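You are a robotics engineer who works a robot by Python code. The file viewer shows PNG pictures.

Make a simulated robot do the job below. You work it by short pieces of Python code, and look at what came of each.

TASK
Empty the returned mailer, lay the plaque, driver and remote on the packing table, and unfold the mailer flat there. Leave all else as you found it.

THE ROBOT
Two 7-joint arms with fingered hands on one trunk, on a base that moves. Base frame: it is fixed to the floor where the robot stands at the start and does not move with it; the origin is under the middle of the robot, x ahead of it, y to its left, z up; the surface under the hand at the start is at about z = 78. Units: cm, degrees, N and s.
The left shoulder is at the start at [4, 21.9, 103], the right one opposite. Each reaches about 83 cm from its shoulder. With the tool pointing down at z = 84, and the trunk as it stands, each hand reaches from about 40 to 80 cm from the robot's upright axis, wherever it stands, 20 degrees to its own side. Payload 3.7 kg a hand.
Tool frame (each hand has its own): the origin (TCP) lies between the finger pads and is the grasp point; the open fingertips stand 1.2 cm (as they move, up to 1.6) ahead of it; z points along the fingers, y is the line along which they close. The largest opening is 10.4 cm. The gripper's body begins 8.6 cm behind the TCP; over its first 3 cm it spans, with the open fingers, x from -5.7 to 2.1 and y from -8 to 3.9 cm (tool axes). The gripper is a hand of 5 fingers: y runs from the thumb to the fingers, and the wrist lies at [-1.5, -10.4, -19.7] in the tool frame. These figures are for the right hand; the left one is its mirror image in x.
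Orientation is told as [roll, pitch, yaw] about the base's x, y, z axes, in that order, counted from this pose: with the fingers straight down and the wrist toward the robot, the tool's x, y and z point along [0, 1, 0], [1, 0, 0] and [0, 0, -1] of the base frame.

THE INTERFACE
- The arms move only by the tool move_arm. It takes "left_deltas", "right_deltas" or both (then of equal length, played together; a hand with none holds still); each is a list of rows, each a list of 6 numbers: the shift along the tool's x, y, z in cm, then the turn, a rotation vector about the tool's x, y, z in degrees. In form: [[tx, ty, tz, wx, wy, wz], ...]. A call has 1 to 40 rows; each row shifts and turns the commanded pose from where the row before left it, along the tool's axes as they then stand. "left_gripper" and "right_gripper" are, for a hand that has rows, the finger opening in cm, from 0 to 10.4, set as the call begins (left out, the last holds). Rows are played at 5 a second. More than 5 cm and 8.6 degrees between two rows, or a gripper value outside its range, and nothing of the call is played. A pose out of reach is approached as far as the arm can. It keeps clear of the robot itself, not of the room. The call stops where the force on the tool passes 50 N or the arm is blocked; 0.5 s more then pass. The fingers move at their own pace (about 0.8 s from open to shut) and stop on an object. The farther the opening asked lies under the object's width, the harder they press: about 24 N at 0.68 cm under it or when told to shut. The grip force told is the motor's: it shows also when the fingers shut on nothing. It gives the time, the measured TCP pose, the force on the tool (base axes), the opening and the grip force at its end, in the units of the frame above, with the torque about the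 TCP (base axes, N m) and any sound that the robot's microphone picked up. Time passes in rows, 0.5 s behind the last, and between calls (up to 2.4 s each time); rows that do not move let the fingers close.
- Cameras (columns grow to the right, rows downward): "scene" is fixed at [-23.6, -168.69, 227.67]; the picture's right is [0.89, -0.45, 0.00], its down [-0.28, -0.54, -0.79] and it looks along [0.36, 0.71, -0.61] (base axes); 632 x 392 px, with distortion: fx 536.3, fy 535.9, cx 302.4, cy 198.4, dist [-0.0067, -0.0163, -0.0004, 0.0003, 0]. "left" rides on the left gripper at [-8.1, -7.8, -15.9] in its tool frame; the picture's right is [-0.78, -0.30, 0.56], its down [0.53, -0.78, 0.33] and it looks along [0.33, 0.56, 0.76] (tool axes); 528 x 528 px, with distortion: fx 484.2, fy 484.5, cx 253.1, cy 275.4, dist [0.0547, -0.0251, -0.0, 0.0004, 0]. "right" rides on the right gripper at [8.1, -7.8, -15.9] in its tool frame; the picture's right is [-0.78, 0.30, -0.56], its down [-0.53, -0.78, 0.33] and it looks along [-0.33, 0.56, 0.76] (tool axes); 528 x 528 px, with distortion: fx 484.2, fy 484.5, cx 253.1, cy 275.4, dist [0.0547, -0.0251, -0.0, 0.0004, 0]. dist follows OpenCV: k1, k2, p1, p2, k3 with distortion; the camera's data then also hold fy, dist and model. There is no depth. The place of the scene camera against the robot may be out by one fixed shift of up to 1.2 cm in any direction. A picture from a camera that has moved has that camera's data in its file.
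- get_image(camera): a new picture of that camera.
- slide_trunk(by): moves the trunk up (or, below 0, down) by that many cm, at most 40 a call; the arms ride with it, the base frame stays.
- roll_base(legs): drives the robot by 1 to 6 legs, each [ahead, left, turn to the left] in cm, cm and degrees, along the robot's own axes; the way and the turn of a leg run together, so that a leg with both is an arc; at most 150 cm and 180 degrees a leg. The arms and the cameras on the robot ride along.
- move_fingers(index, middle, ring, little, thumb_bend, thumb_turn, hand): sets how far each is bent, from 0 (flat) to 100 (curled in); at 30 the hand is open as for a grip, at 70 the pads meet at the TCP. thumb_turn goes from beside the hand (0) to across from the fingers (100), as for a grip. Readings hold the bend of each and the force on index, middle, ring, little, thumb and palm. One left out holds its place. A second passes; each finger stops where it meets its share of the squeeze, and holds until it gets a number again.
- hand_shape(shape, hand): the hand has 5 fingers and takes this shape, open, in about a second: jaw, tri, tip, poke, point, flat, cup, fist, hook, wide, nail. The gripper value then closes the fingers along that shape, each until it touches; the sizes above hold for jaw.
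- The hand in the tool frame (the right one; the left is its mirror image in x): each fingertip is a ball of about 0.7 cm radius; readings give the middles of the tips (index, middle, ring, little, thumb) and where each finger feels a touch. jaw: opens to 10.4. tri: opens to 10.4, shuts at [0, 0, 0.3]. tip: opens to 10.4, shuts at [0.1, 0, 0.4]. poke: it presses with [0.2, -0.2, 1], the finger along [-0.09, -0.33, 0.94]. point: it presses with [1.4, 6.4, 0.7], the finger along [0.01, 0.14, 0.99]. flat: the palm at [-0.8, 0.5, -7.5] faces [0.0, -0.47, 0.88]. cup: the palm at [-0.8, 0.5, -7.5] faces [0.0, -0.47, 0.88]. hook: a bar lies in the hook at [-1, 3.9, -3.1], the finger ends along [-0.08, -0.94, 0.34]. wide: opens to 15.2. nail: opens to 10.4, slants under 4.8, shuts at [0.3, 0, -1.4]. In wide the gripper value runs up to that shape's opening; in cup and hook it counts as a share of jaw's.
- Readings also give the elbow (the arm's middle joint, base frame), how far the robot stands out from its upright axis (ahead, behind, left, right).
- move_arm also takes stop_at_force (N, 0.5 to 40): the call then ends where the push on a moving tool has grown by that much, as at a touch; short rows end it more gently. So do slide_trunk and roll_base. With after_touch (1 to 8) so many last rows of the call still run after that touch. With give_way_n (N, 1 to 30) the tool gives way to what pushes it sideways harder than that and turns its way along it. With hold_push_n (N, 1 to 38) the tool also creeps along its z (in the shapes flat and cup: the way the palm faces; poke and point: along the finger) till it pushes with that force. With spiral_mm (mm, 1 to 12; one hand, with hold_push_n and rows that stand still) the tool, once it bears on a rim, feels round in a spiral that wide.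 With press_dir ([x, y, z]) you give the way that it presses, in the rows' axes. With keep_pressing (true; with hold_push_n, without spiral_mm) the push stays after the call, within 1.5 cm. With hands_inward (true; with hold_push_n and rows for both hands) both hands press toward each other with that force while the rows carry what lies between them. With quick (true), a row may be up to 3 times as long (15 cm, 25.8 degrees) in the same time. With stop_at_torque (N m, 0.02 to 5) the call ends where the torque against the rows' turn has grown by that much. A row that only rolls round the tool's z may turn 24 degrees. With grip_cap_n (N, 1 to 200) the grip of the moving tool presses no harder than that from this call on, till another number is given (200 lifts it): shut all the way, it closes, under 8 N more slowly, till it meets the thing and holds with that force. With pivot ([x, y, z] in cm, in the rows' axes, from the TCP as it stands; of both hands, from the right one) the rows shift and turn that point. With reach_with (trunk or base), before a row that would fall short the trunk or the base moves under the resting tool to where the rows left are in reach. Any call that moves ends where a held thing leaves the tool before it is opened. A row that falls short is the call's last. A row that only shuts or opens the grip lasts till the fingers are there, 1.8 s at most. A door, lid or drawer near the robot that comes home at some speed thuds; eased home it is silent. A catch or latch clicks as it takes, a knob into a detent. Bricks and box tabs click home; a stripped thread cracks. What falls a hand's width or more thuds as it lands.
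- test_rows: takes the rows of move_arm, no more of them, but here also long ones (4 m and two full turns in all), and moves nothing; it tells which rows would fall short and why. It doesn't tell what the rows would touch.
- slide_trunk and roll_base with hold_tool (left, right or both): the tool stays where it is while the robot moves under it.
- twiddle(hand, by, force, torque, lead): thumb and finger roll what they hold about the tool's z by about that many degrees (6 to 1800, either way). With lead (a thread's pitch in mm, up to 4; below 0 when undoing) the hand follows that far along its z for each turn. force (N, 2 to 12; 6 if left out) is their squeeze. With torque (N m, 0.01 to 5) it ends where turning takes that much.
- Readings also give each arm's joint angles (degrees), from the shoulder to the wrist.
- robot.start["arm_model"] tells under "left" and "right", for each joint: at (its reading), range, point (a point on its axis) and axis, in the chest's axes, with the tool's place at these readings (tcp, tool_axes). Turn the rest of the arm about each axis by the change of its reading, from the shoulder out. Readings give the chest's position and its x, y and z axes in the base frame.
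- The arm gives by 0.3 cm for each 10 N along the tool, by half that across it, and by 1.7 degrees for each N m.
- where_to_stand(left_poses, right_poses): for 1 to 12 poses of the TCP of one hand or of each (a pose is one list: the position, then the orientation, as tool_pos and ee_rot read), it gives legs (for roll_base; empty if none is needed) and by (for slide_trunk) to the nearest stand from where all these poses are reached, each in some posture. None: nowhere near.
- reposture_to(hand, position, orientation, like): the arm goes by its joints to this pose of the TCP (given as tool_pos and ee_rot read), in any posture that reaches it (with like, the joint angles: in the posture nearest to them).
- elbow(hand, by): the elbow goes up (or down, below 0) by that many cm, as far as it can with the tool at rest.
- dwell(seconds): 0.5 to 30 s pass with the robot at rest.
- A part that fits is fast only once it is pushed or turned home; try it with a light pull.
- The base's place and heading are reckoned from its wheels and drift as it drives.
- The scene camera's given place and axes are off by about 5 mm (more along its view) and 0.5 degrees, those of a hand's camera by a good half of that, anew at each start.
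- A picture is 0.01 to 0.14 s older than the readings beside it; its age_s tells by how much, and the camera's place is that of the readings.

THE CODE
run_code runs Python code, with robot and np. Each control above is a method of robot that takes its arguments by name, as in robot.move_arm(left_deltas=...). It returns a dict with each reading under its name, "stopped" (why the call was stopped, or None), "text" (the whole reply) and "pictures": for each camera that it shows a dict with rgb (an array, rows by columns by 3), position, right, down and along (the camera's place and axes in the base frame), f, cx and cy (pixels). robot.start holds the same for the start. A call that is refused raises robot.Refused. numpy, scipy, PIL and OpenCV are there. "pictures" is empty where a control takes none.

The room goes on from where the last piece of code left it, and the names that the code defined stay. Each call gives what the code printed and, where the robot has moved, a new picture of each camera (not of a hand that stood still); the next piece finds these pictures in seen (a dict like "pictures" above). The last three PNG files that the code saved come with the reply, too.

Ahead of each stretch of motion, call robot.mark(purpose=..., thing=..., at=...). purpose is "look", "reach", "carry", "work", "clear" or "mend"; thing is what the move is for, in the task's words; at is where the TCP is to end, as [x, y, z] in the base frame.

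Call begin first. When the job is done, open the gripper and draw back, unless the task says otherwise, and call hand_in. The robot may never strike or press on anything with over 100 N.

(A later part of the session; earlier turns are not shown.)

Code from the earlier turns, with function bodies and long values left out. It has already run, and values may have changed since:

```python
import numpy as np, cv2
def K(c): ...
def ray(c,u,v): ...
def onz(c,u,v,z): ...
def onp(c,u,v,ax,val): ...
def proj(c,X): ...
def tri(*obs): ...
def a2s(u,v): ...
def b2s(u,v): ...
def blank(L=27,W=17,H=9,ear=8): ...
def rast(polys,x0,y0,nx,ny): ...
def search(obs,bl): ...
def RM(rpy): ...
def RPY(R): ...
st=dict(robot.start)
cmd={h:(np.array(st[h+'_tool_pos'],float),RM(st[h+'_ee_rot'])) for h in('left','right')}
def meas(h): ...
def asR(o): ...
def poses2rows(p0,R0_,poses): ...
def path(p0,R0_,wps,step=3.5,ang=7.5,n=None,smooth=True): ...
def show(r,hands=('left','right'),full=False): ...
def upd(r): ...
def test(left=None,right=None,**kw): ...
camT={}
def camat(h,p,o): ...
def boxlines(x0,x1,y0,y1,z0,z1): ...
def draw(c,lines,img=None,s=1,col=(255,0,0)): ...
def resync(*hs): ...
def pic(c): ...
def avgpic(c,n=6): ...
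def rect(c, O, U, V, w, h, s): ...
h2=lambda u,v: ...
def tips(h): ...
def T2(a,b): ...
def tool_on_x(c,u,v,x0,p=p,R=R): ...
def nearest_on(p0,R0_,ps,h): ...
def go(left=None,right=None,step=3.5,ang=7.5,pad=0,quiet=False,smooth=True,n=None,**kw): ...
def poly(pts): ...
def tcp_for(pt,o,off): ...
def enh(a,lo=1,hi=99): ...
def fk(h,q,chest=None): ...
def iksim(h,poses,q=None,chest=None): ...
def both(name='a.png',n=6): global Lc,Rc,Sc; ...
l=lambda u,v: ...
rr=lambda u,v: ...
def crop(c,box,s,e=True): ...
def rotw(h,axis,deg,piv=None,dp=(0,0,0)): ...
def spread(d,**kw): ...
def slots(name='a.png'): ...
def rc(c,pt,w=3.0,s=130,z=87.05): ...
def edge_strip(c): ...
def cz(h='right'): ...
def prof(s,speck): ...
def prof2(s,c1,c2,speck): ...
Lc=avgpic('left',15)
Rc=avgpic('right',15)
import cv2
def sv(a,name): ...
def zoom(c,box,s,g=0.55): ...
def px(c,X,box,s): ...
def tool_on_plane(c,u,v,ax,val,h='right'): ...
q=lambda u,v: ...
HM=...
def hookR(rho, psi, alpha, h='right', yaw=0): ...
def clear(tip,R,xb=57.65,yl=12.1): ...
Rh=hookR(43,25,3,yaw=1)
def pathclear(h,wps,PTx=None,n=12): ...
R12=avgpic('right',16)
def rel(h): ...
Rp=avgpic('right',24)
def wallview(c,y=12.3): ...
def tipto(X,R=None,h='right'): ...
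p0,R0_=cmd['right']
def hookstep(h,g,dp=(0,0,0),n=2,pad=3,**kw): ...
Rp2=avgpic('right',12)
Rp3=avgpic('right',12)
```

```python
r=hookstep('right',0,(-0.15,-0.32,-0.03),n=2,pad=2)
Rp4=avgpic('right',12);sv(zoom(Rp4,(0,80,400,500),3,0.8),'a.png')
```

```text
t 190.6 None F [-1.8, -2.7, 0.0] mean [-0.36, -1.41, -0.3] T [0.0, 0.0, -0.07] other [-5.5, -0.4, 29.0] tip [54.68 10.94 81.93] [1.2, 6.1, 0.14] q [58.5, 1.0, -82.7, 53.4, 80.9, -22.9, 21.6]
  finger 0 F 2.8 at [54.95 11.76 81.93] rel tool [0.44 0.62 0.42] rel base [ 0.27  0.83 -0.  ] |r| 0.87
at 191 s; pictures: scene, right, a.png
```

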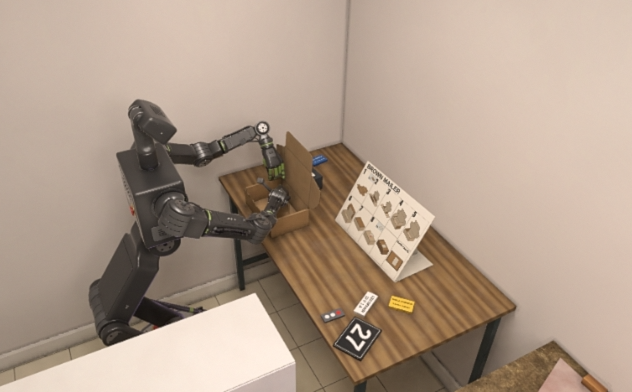

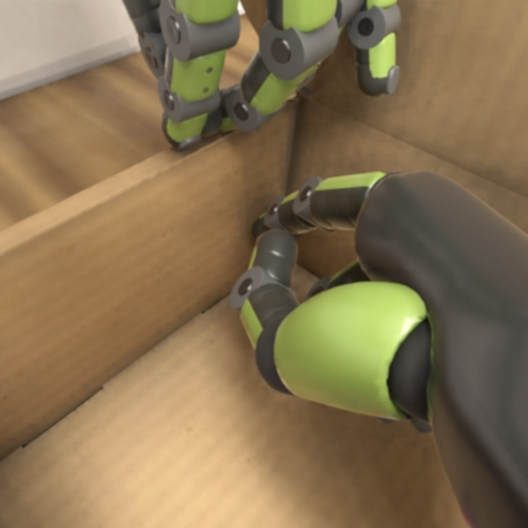

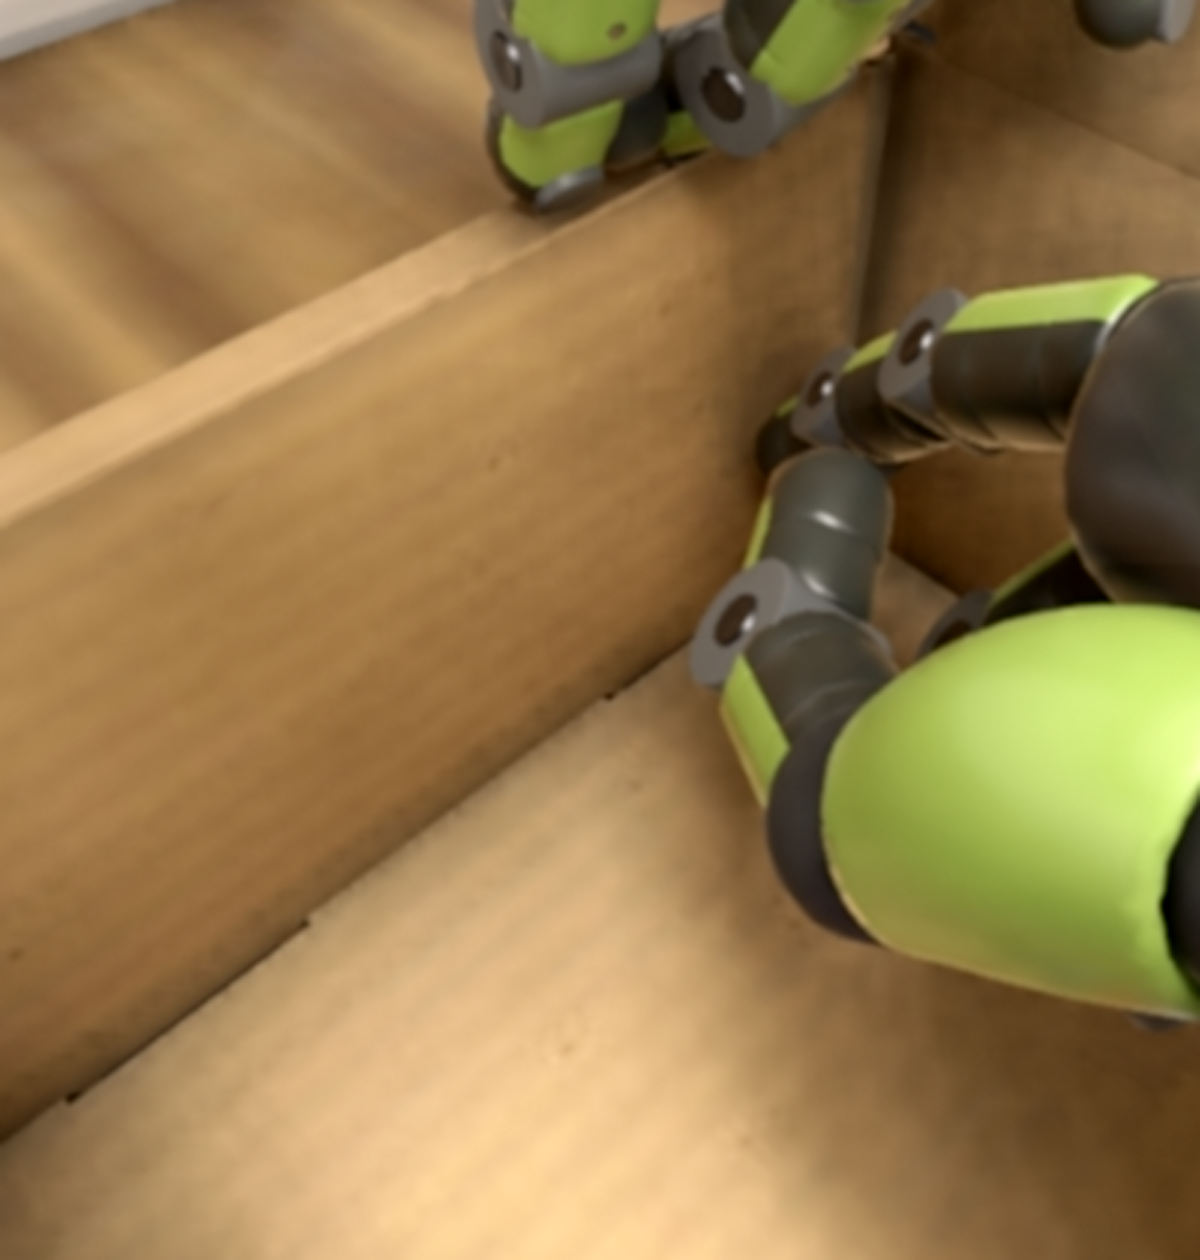

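```python
CT=camT['right']
def toolray(c,u,v):
    o,d=ray(c,u,v);B=np.stack([c['right'],c['down'],c['along']],1);dc=B.T@d
    return np.array(CT['position']),np.stack([CT['right'],CT['down'],CT['along']],1)@dc
def tp(c,u,v,x):
    o,d=toolray(c,u,v);return o+d*(x-o[0])/d[0]
for nm,c,dip,pip,tip in[('loaded',Rp3,(835,345),(928,315),[1.41,6.92,-.34]),('relaxed',Rp4,(820,388),(915,343),[1.2,6.1,.14])]:
    for x in(2.0,2.1,2.2):
        D=tp(c,dip[0]/3-.5,80+dip[1]/3-.5,x);Pp=tp(c,pip[0]/3-.5,80+pip[1]/3-.5,x+.05)
        v=np.array(tip)-D;w=D-Pp
        print(nm,x,'DIP',D.round(2),'PIP',Pp.round(2),'dist len',np.hypot(v[1],v[2]).round(2),'ang',np.degrees(np.arctan2(v[1],v[2])).round(1),'mid',np.hypot(w[1],w[2]).round(2),np.degrees(np.arctan2(w[1],w[2])).round(1))
print(RPY(cmd['right'][1]),cmd['right'][1].round(2),st['left_tool_pos'],tips('left').round(2))
def floorview(c,x0=42,y0=14.5): return np.asarray(rect(c,np.array([x0,y0,78.25]),np.array([1,0,0]),np.array([0,-1,0]),14,4,110))
sv(np.vstack([floorview(c) for c in(R12,Rp,Rp3,Rp4)]),'a.png')
```

```text
loaded 2.0 DIP [ 2.    7.12 -1.62] PIP [ 2.05  5.86 -4.25] dist len 1.3 ang -8.8 mid 2.92 25.6
loaded 2.1 DIP [ 2.1   6.87 -1.86] PIP [ 2.15  5.63 -4.45] dist len 1.52 ang 1.9 mid 2.87 25.6
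loaded 2.2 DIP [ 2.2   6.62 -2.1 ] PIP [ 2.25  5.4  -4.65] dist len 1.79 ang 9.6 mid 2.82 25.6
relaxed 2.0 DIP [ 2.    6.18 -1.69] PIP [ 2.05  5.4  -4.17] dist len 1.83 ang -2.6 mid 2.6 17.6
relaxed 2.1 DIP [ 2.1   5.95 -1.93] PIP [ 2.15  5.17 -4.37] dist len 2.07 ang 4.2 mid 2.56 17.6
relaxed 2.2 DIP [ 2.2   5.72 -2.17] PIP [ 2.25  4.95 -4.57] dist len 2.34 ang 9.4 mid 2.52 17.7
[36.7  -6.18 28.12] [[-0.43  0.88 -0.21]
 [ 0.68  0.47  0.57]
 [ 0.59  0.11 -0.8 ]] [52.1, 12.19, 88.14] [[51.5  12.29 87.81]
 [53.21 11.94 87.81]
 [54.81 11.91 88.18]
 [56.53  8.01 89.33]
 [52.25 12.1  88.08]]
at 191 s; pictures: a.png
```

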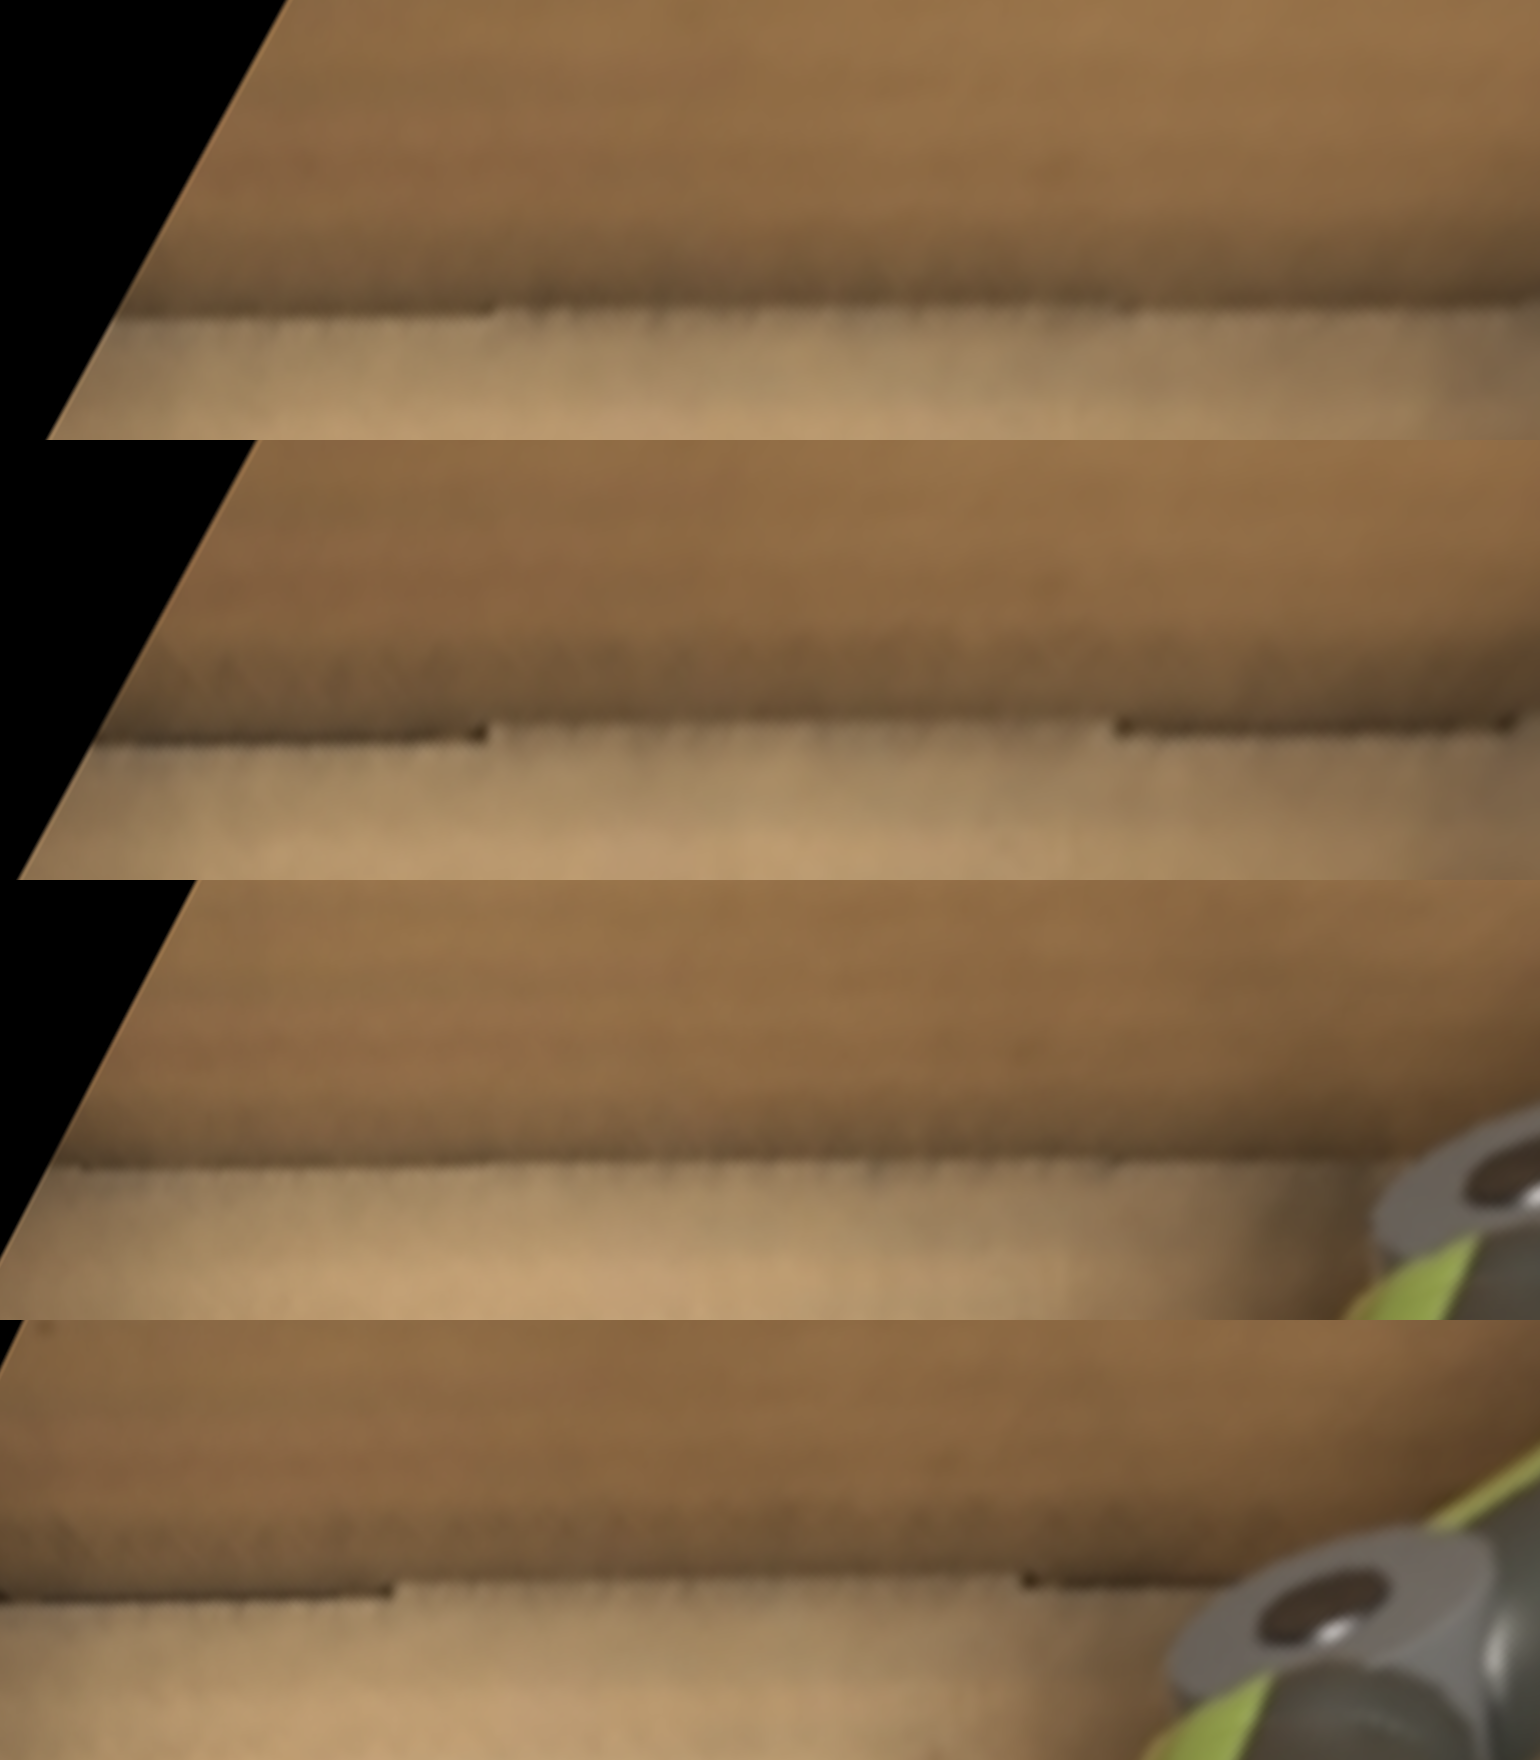

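```python
both('c.png')
print(Rc['position'].round(1),Rp3['position'].round(1))
def topview(c,z,x0=36,y0=16,w=26,h=12,s=60):
    a=np.ascontiguousarray(np.asarray(rect(c,np.array([x0,y0,z]),np.array([1,0,0]),np.array([0,-1,0]),w,h,s))).copy()
    for x in range(int(np.ceil(x0)),int(x0+w)+1):
        u=int((x-x0)*s);cv2.line(a,(u,0),(u,12 if x%5 else 25),(0,255,255),1)
        if x%5==0: cv2.putText(a,str(x),(u+2,40),0,.6,(0,255,255),2)
    for y in range(int(np.floor(y0)),int(y0-h)-1,-1):
        v=int((y0-y)*s);cv2.line(a,(0,v),(12 if y%5 else 25,v),(0,255,255),1)
        if y%5==0: cv2.putText(a,str(y),(28,v+5),0,.6,(0,255,255),2)
    return a
sv(np.vstack([topview(Lc,87.0),topview(Rc,87.0)]),'a.png')
```

```text
[42.5  0.1 97.2] [43.9  0.4 97.6]
at 191 s; pictures: c.png, a.png
```

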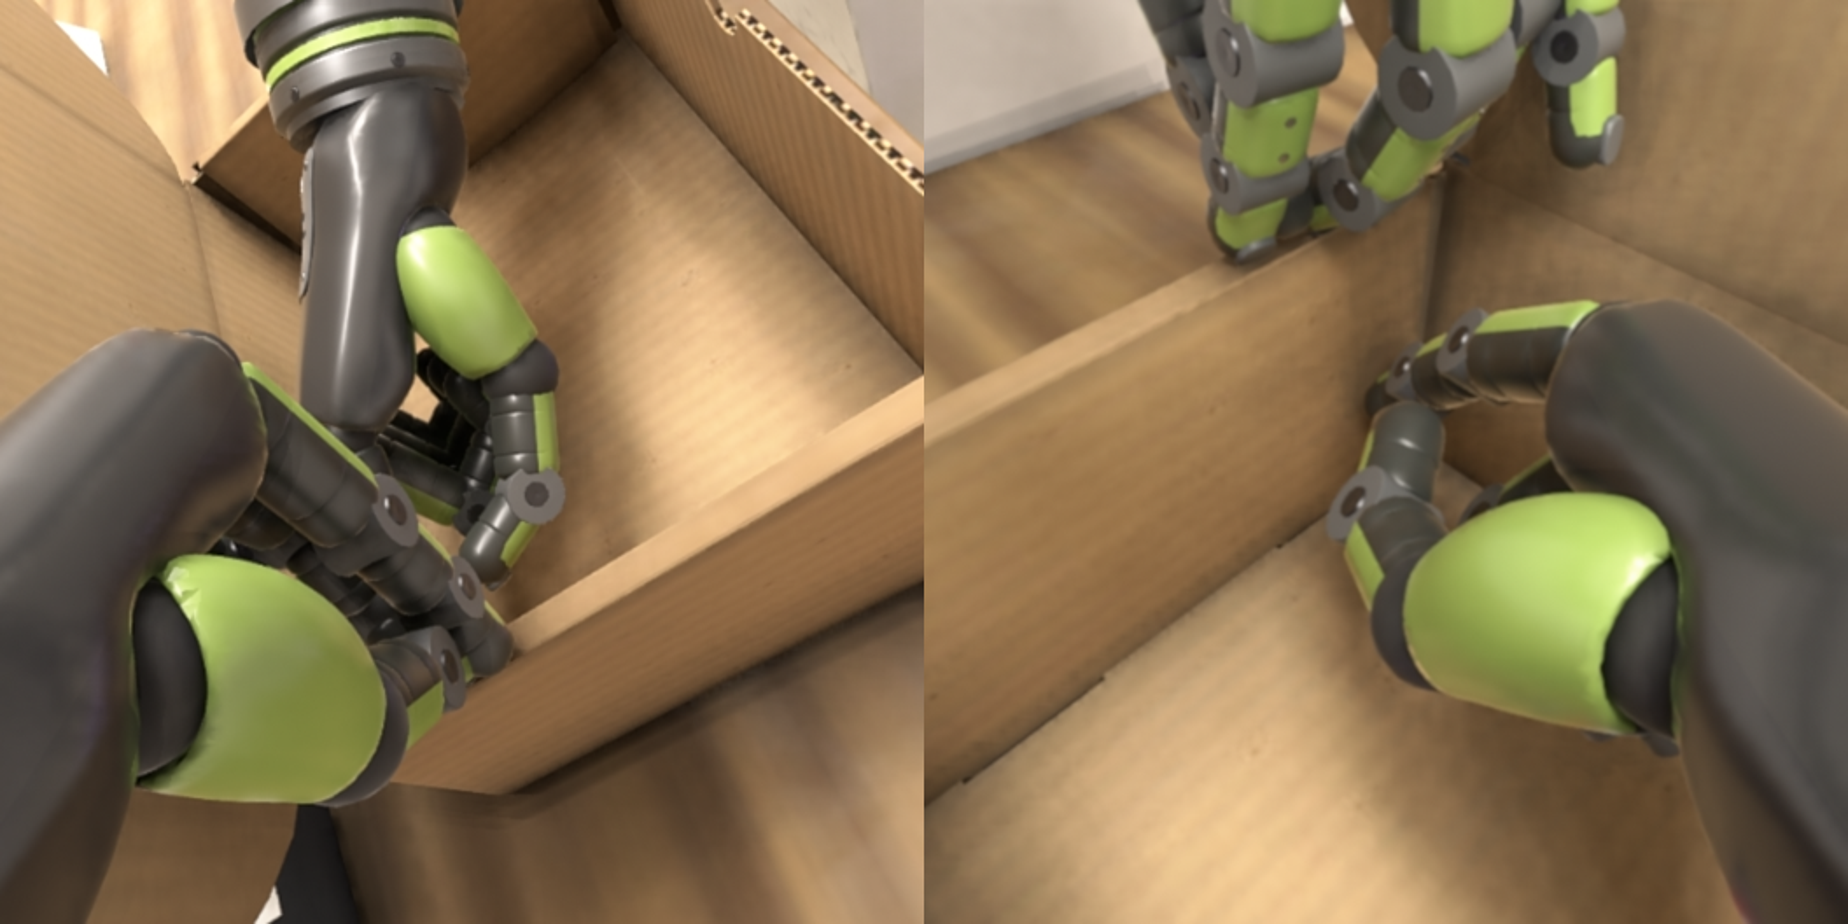

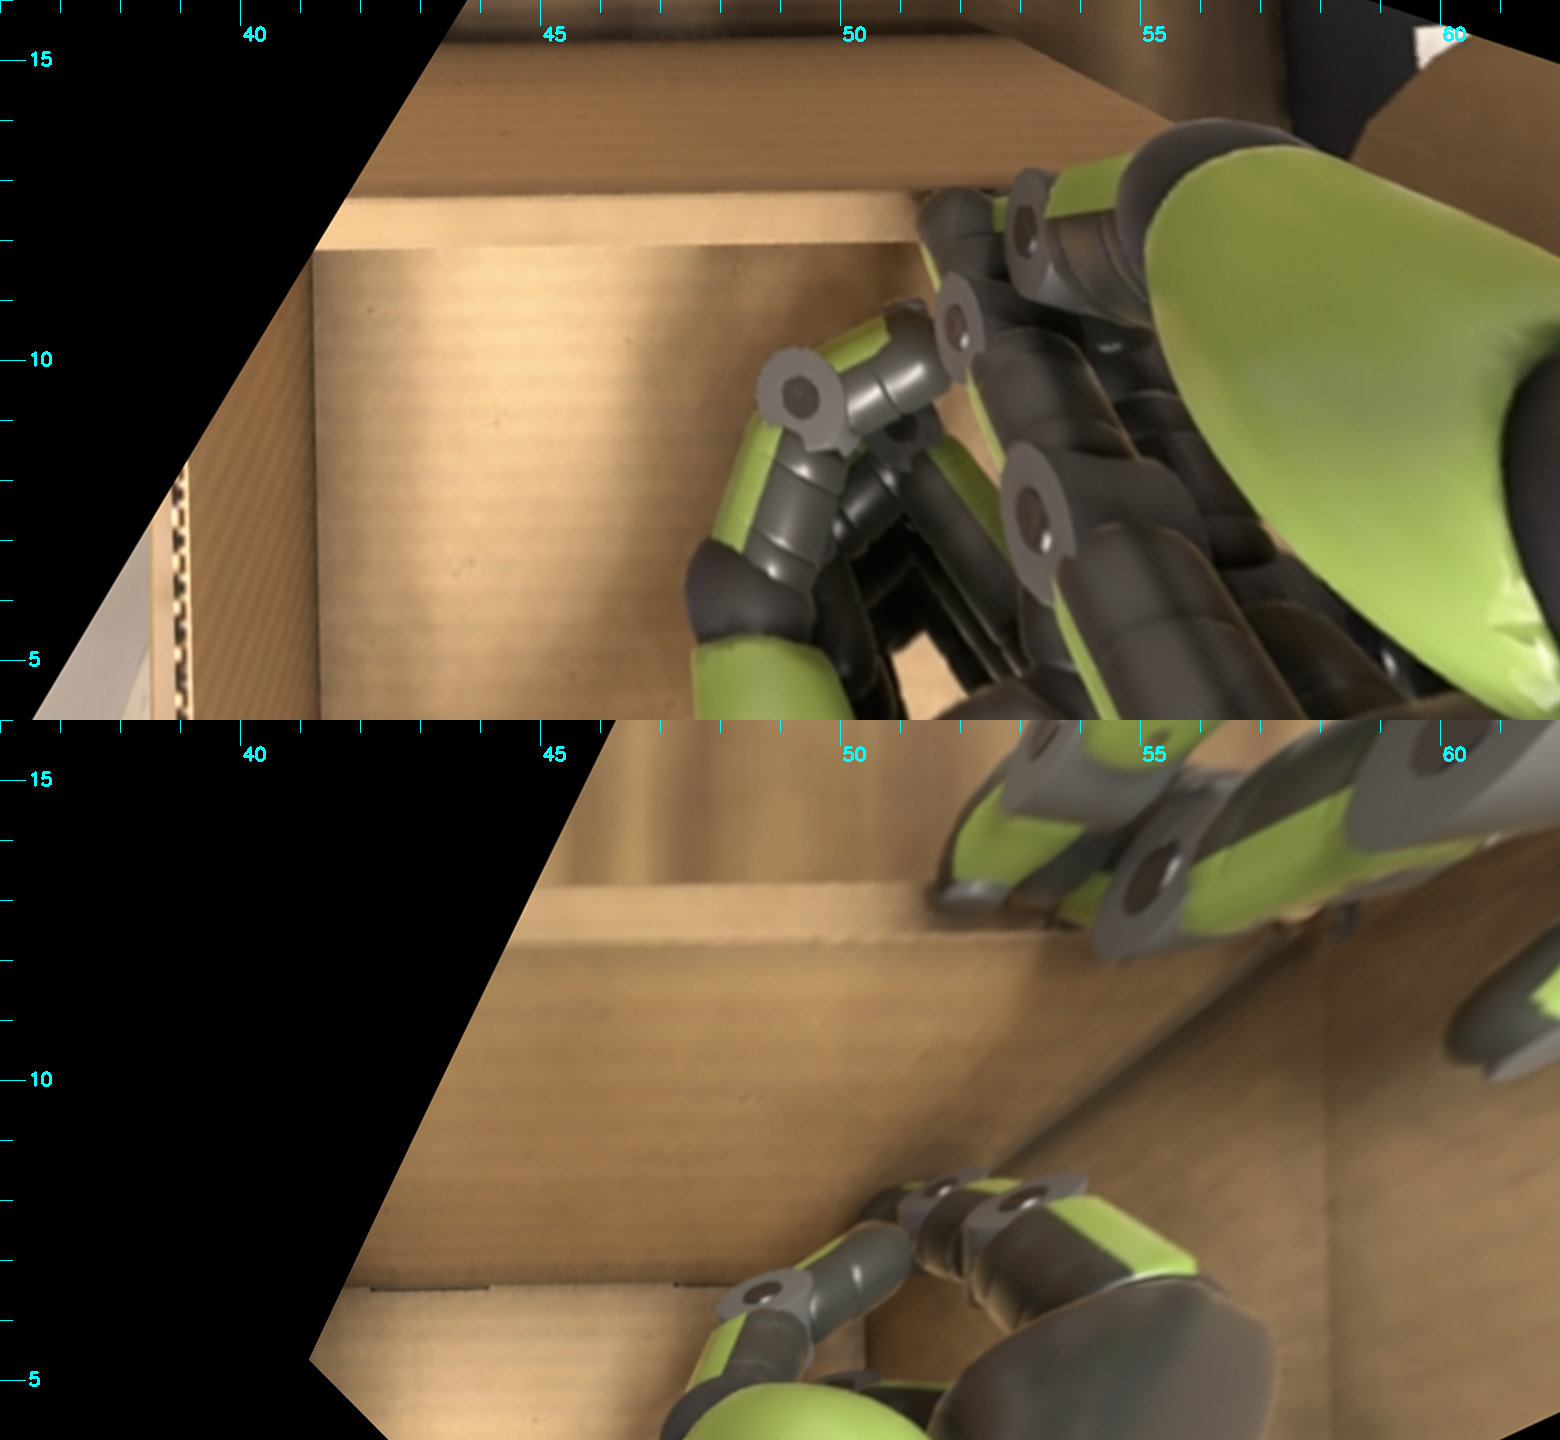

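```python
def corner(R,a,h='right'):
    a=np.radians(a);v=np.array([0.44*(1 if h=='right' else -1),0.7*np.sin(a)+0.46*np.cos(a),0.7*np.cos(a)-0.46*np.sin(a)]);return R@v
print('first try',corner(Rh,5).round(2))
PT=np.array([1.35,6.3,-0.05])
HM.update(tip=(PT,.74),dip=((1.3,6.1,-2.0),.8),pip=((1.3,5.3,-4.4),.92))
for rho,psi,al in[(44,20,3),(44,20,5),(44,15,3),(46,17,4)]:
    R_=hookR(rho,psi,al,yaw=1.5);z=81.1
    print(rho,psi,al,corner(R_,5).round(2),RPY(R_));clear([56.7+.105*(z-78.25)-.74,11.76-.74,z],R_,xb=56.7,yl=11.76)
Rh2=hookR(44,18,3.5,yaw=1.5)
RL=RM([0,-12,10])
nest=np.array([0.25,6.9,-0.25]);thumb=np.array([0,-7.0,-0.4])
pl=np.array([51.2,12.1,87.66])-RL@nest;print('TCP',pl.round(2),'thumb',(pl+RL@thumb).round(2),'cam',(pl+RL@np.array([-8.1,-7.8,-15.9])).round(1))
wr=[tipto([55.3,10.3,81.6],Rh2)];print('rcam',(wr[0][0]+Rh2@np.array([8.1,-7.8,-15.9])).round(1))
resync('left')
wl=[([51.5,12.5,91.0],[0,0,-85]),([45.5,12,91.3],[0,-6,-20]),(pl+[0,0,3.2],RL),(pl+[0,0,0.9],RL,1.5)]
test(left=wl,right=wr)
```

```text
first try [ 0.22  0.91 -0.13]
44 20 3 [ 0.26  0.9  -0.13] [39.91 -9.77 19.65]
floor [('lD', np.float64(0.91)), ('lP', np.float64(0.96)), ('rP', np.float64(1.14)), ('rD', np.float64(1.25))]
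back [('tip', np.float64(0.0)), ('dip', np.float64(0.07)), ('lM', np.float64(0.57)), ('pip', np.float64(0.65))]
left [('tip', np.float64(0.0)), ('dip', np.float64(1.3)), ('tT', np.float64(2.18)), ('tI', np.float64(3.0))]
front [('wrist', np.float64(1.24)), ('tC', np.float64(5.04)), ('cam', np.float64(5.38)), ('palmL2', np.float64(5.64))]
right [('wrist', np.float64(1.75)), ('palmL2', np.float64(4.46)), ('palmL', np.float64(7.24)), ('tC', np.float64(11.37))]
44 20 5 [ 0.29  0.89 -0.12] [ 39.47 -11.14  18.34]
floor [('lD', np.float64(0.82)), ('lP', np.float64(0.93)), ('rP', np.float64(1.09)), ('rD', np.float64(1.13))]
back [('tip', np.float64(0.0)), ('dip', np.float64(0.14)), ('pip', np.float64(0.8)), ('lM', np.float64(0.91))]
left [('tip', np.float64(0.0)), ('dip', np.float64(1.3)), ('tT', np.float64(2.11)), ('tI', np.float64(2.87))]
front [('wrist', np.float64(0.54)), ('tC', np.float64(4.66)), ('cam', np.float64(4.9)), ('palmL2', np.float64(5.02))]
right [('wrist', np.float64(1.74)), ('palmL2', np.float64(4.63)), ('palmL', np.float64(7.38)), ('tC', np.float64(11.59))]
44 15 3 [ 0.31  0.88 -0.15] [41.15 -6.51 15.88]
floor [('lP', np.float64(1.02)), ('lD', np.float64(1.11)), ('rP', np.float64(1.25)), ('rD', np.float64(1.5))]
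back [('tip', np.float64(0.0)), ('dip', np.float64(0.07)), ('pip', np.float64(0.66)), ('lM', np.float64(1.14))]
left [('tip', np.float64(0.0)), ('dip', np.float64(1.31)), ('tT', np.float64(2.01)), ('tI', np.float64(2.66))]
front [('wrist', np.float64(1.53)), ('tC', np.float64(4.7)), ('palmL2', np.float64(5.06)), ('tM', np.float64(6.21))]
right [('wrist', np.float64(2.82)), ('palmL2', np.float64(5.05)), ('palmL', np.float64(7.59)), ('lM', np.float64(11.87))]
46 17 4 [ 0.3   0.89 -0.1 ] [42.44 -9.04 16.41]
floor [('lD', np.float64(0.68)), ('lP', np.float64(0.68)), ('rP', np.float64(0.95)), ('rD', np.float64(1.09))]
back [('tip', np.float64(0.0)), ('dip', np.float64(0.1)), ('pip', np.float64(0.72)), ('lM', np.float64(1.04))]
left [('tip', np.float64(0.0)), ('dip', np.float64(1.36)), ('tT', np.float64(2.1)), ('tI', np.float64(2.79))]
front [('wrist', np.float64(0.48)), ('tC', np.float64(4.64)), ('palmL2', np.float64(4.9)), ('cam', np.float64(5.33))]
right [('wrist', np.float64(1.65)), ('palmL2', np.float64(4.58)), ('palmL', np.float64(7.36)), ('tC', np.float64(11.63))]
TCP [44.65 10.69 85.98] thumb [37.82  9.49 84.92] cam [35.3  0.8 99.9]
rcam [41.2  0.4 95.7]
16 rows: every row is in reach
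left fingertips at the last pose, as now bent (base frame): [[44.8, 10.5, 84.8], [44.8, 12.2, 84.9], [44.5, 13.8, 85.2], [47.7, 16.0, 87.2], [44.8, 11.3, 85.2]]
right fingertips at the last pose, as now bent (base frame): [[55.4, 10.2, 81.1], [50.2, 2.9, 83.2], [50.4, 1.4, 82.5], [50.9, 0.3, 82.0], [52.6, 7.9, 83.2]]
at 191 s; pictures: scene
```

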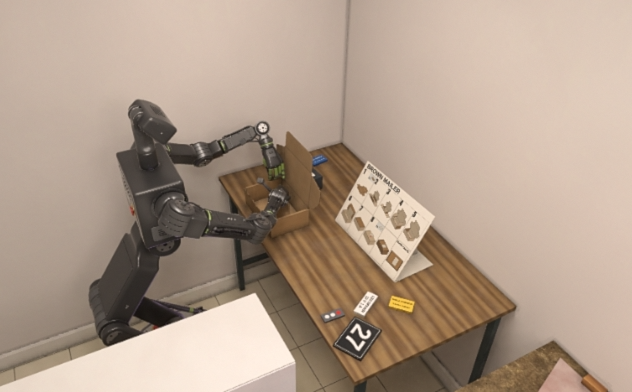

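```python
RL=RM([0,-12,3])
pl=np.array([51.2,12.1,87.66])-RL@nest;print('TCP',pl.round(2),'thumb',(pl+RL@thumb).round(2))
wr=[tipto([55.6,10.4,81.5],Rh2)]
wl=[([51.8,12.5,90.8],[0,0,-88],1.5),([45.5,12.3,91.3],[0,-6,-25]),(pl+[0,0,3.4],RL),(pl+[0,0,1.0],RL,1.5)]
robot.mark(purpose='mend',thing="firmer hold on the mailer after the slip",at=[float(v) for v in pl.round(1)])
# first lift off, then open on the way
r=go(left=wl[:1],n=2,quiet=True)
r=go(left=wl[1:],right=wr,left_gripper=12.4)
print(tips('left').round(2),st['left_fingertips'],tips('right').round(2)[0])
both('c.png');sv(np.vstack([topview(Lc,87.0),topview(Rc,87.0)]),'a.png')
```

```text
TCP [44.53 11.5  85.98] thumb [37.6  11.14 84.92]
t 195.0 stopped None
left pos [44.57, 11.75, 85.84] rot [0.6, -12.7, 3.1] F [-3.7, -0.3, 6.7] T [0.08, -0.56, -0.06] open 12.5 grip 0.1 ff [0.0, 7.6, 0.1, 0.0, 0.0, 0.1]
   q [7.0, 19.3, -10.1, 120.8, 4.2, -76.1, 21.3] elbow [5.74, 20.92, 88.9]
right pos [50.18, 7.7, 79.39] rot [40.2, -9.0, 17.6] F [-0.1, 0.2, 0.7] T [0.04, 0.02, 0.01] open 9.56 grip 0.0 ff [0.1, 0.0, 0.0, 0.1, 0.1, 0.1]
   q [51.3, 1.7, -77.0, 57.8, 48.8, -19.0, 50.6] elbow [24.78, -32.09, 98.97]
    left_touch: [-, [0.69, 7.46, 0.39], -, -, -] | left joints allow a turn about the tool's z of: [230.0, -60.0] | right joints allow a turn about the tool's z of: [70.0, 0.0]
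[[51.3  11.44 87.64]
 [51.42 13.17 87.69]
 [51.15 14.81 87.88]
 [50.15 16.35 89.7 ]
 [37.73 11.36 84.63]] [[-0.67, 6.94, -0.29], [1.05, 7.15, -0.27], [2.7, 7.02, -0.48], [4.32, 6.53, -2.44], [-0.02, -6.95, -0.33]] [55.64 10.53 81.27]
at 195 s; pictures: scene, right, left, c.png, a.png
```

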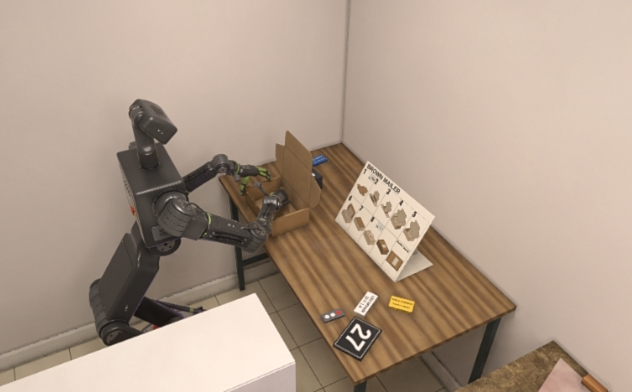

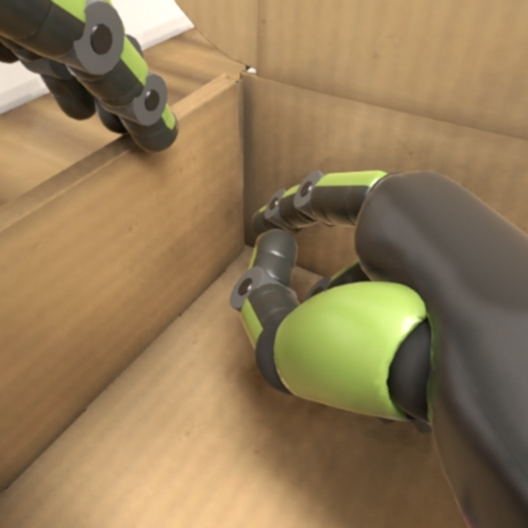

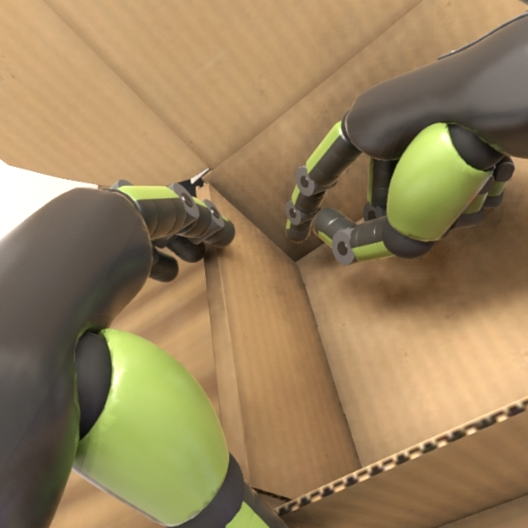

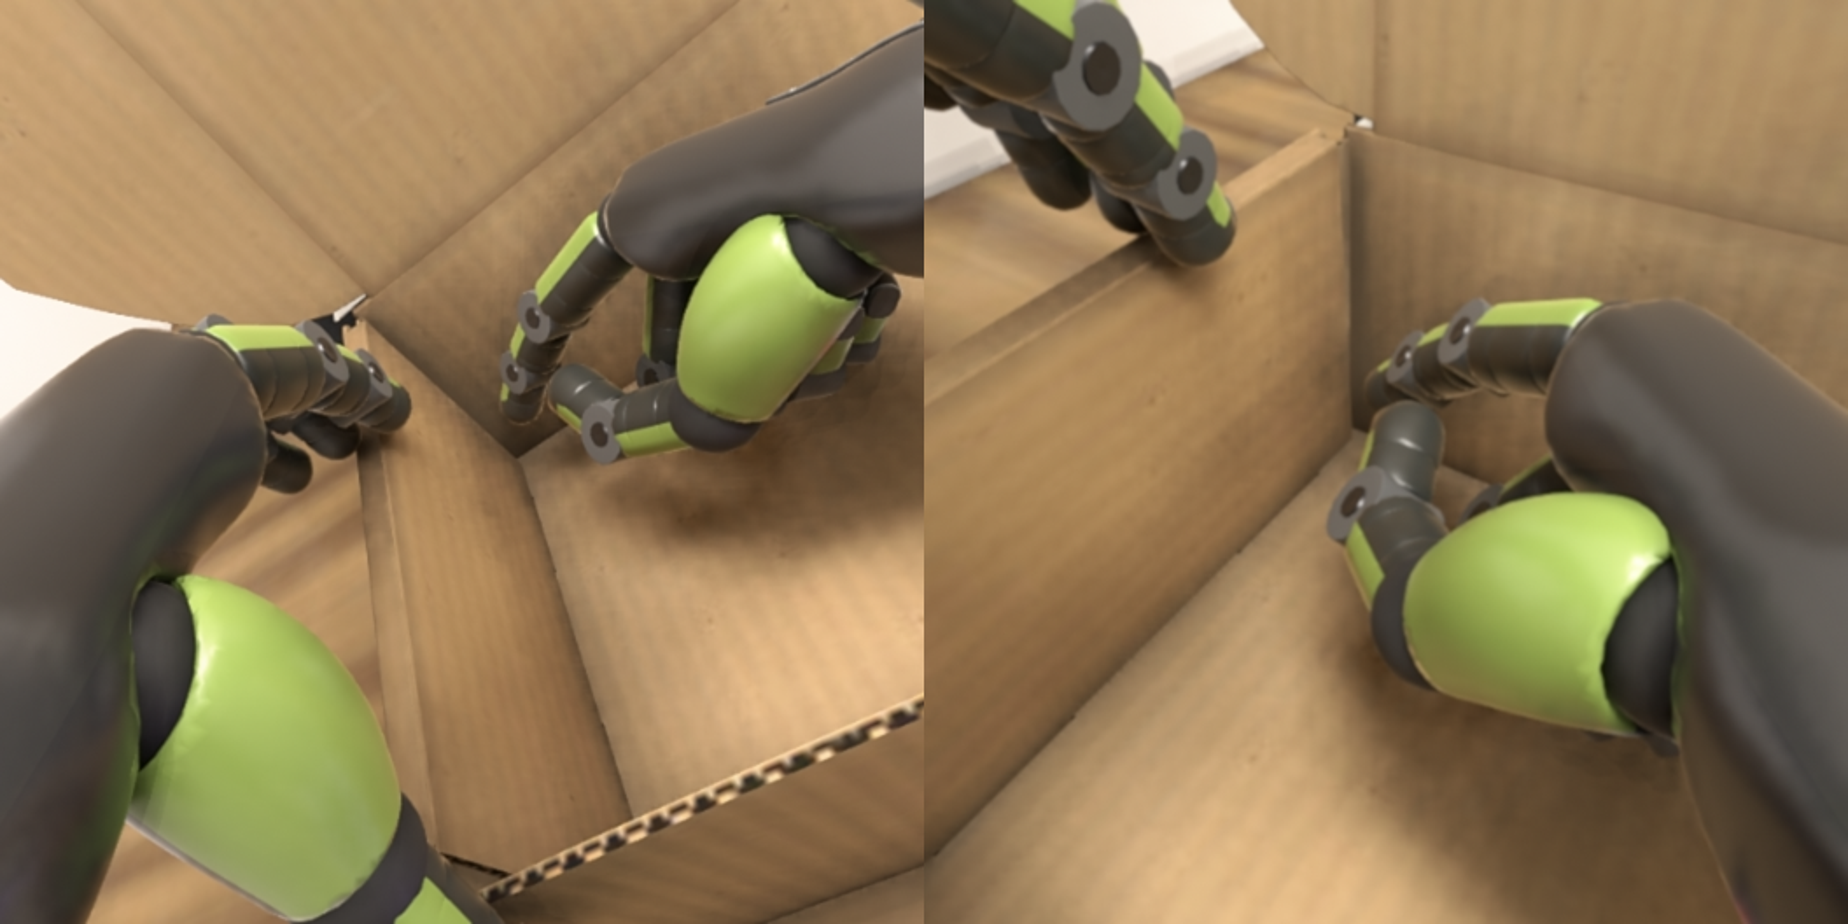

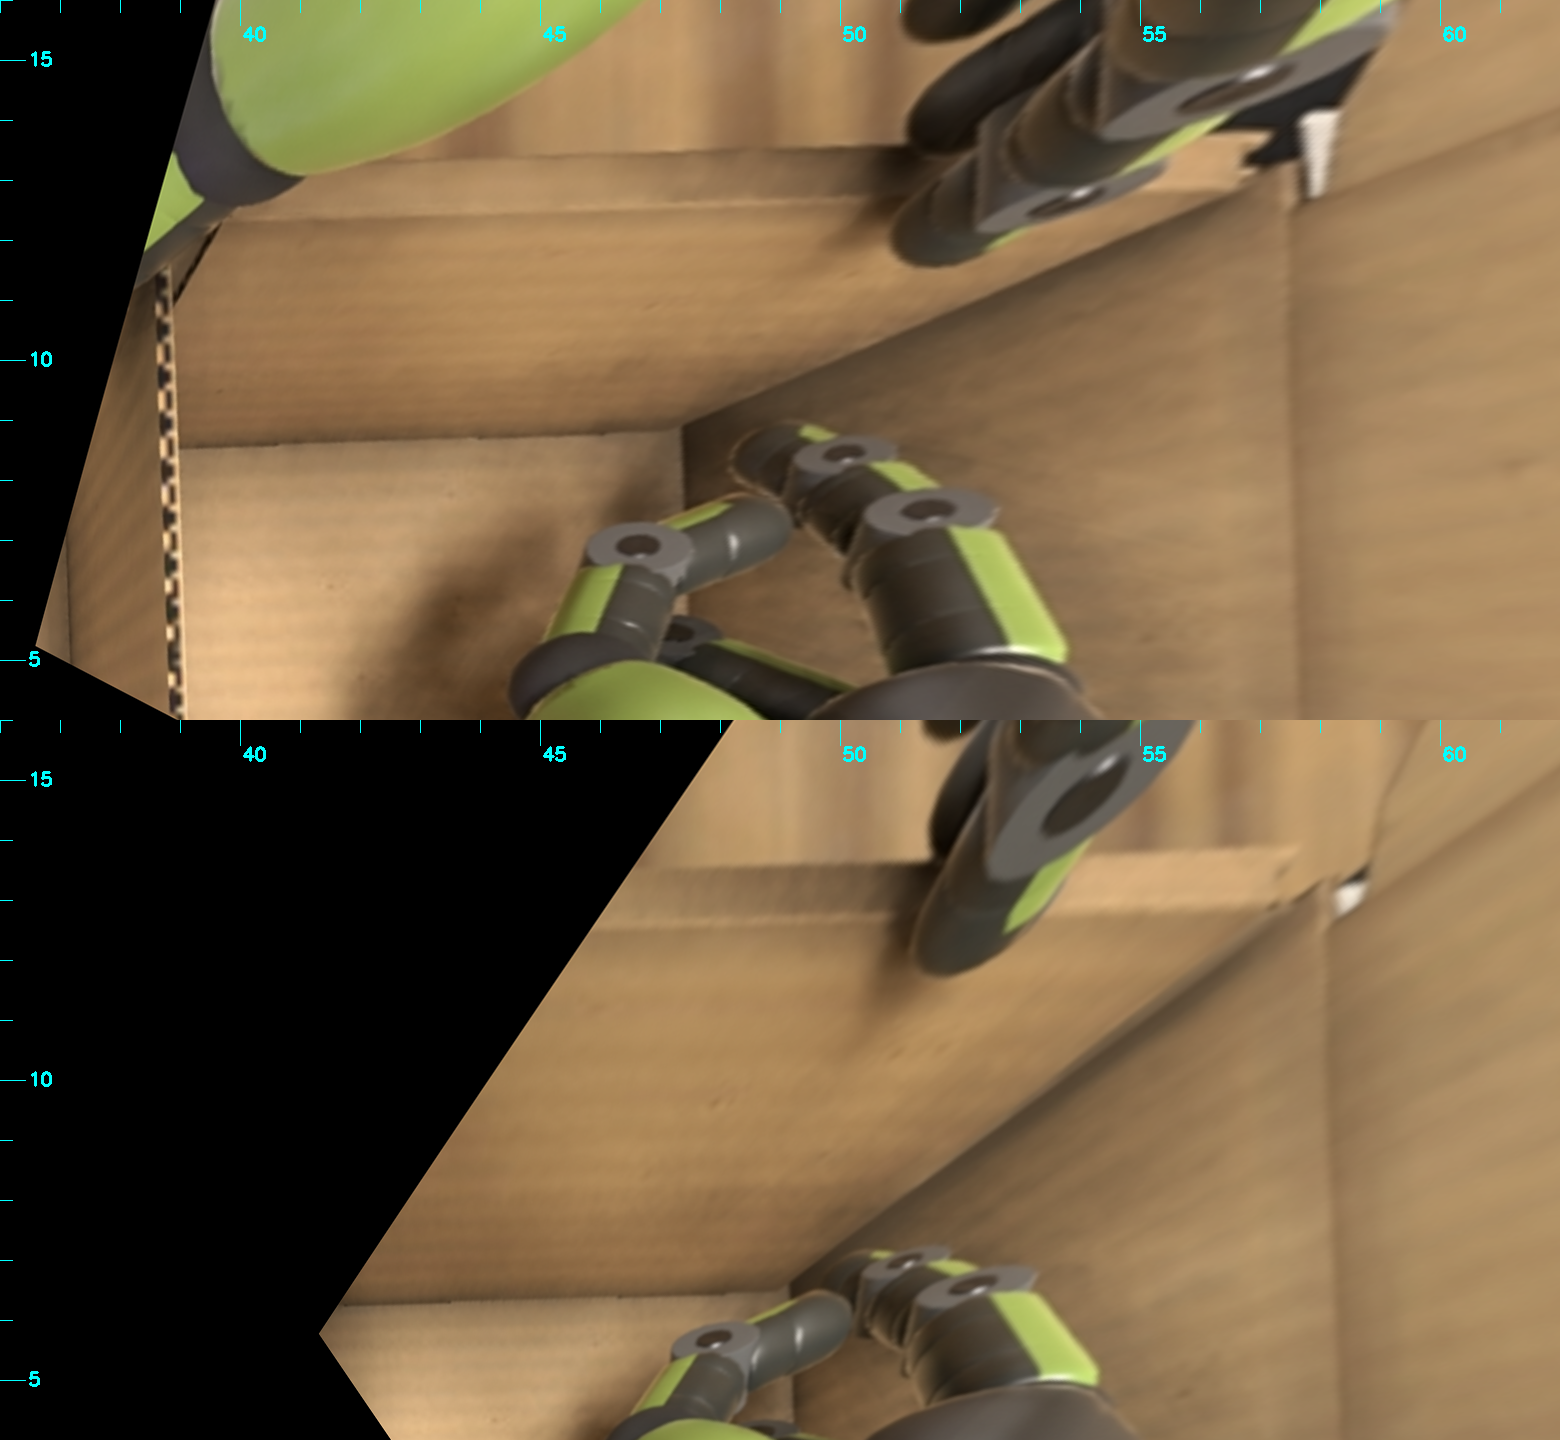

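```python
robot.mark(purpose='work',thing="hold the mailer by its left and front walls",at=[45.6,11.8,86.2])
r=robot.move_arm(left_deltas=[[0,0.5,-0.2,0,0,0]]*2+[[0]*6]*7,left_gripper=10.4,hold_push_n=28,keep_pressing=True);upd(r);show(r,('left',))
rel('left');print(tips('left').round(2))
both('c.png');sv(np.vstack([topview(Lc,87.0),topview(Rc,87.0)]),'a.png')
```

```text
t 197.3 stopped None
left pos [46.05, 11.92, 85.26] rot [0.7, -15.3, 3.0] F [-6.8, -0.5, 20.8] T [0.2, -1.52, -0.03] open 10.14 grip 4.3 ff [0.0, 19.6, 0.0, 0.0, 5.2, 0.0]
   q [7.0, 18.9, -10.4, 117.6, 2.8, -70.8, 21.3] elbow [5.6, 21.06, 88.58]
    left_touch: [-, [0.69, 8.19, 0.28], -, -, [0.03, -4.45, 0.52]] | left joints allow a turn about the tool's z of: [230.0, -60.0]
  finger 1 F 19.6 at [53.97 13.03 87.16] rel tool [-0.34  0.38  0.53] rel base [ 0.52 -0.31 -0.41] |r| 0.74
  finger 4 F 5.2 at [41.9  11.74 83.58] rel tool [0.03 0.59 0.1 ] rel base [0.59 0.06 0.06] |r| 0.6
[[51.24 11.66 86.11]
 [53.45 13.34 87.57]
 [50.97 15.1  86.73]
 [50.48 16.42 88.37]
 [41.31 11.68 83.52]]
at 197 s; pictures: scene, left, c.png, a.png
```

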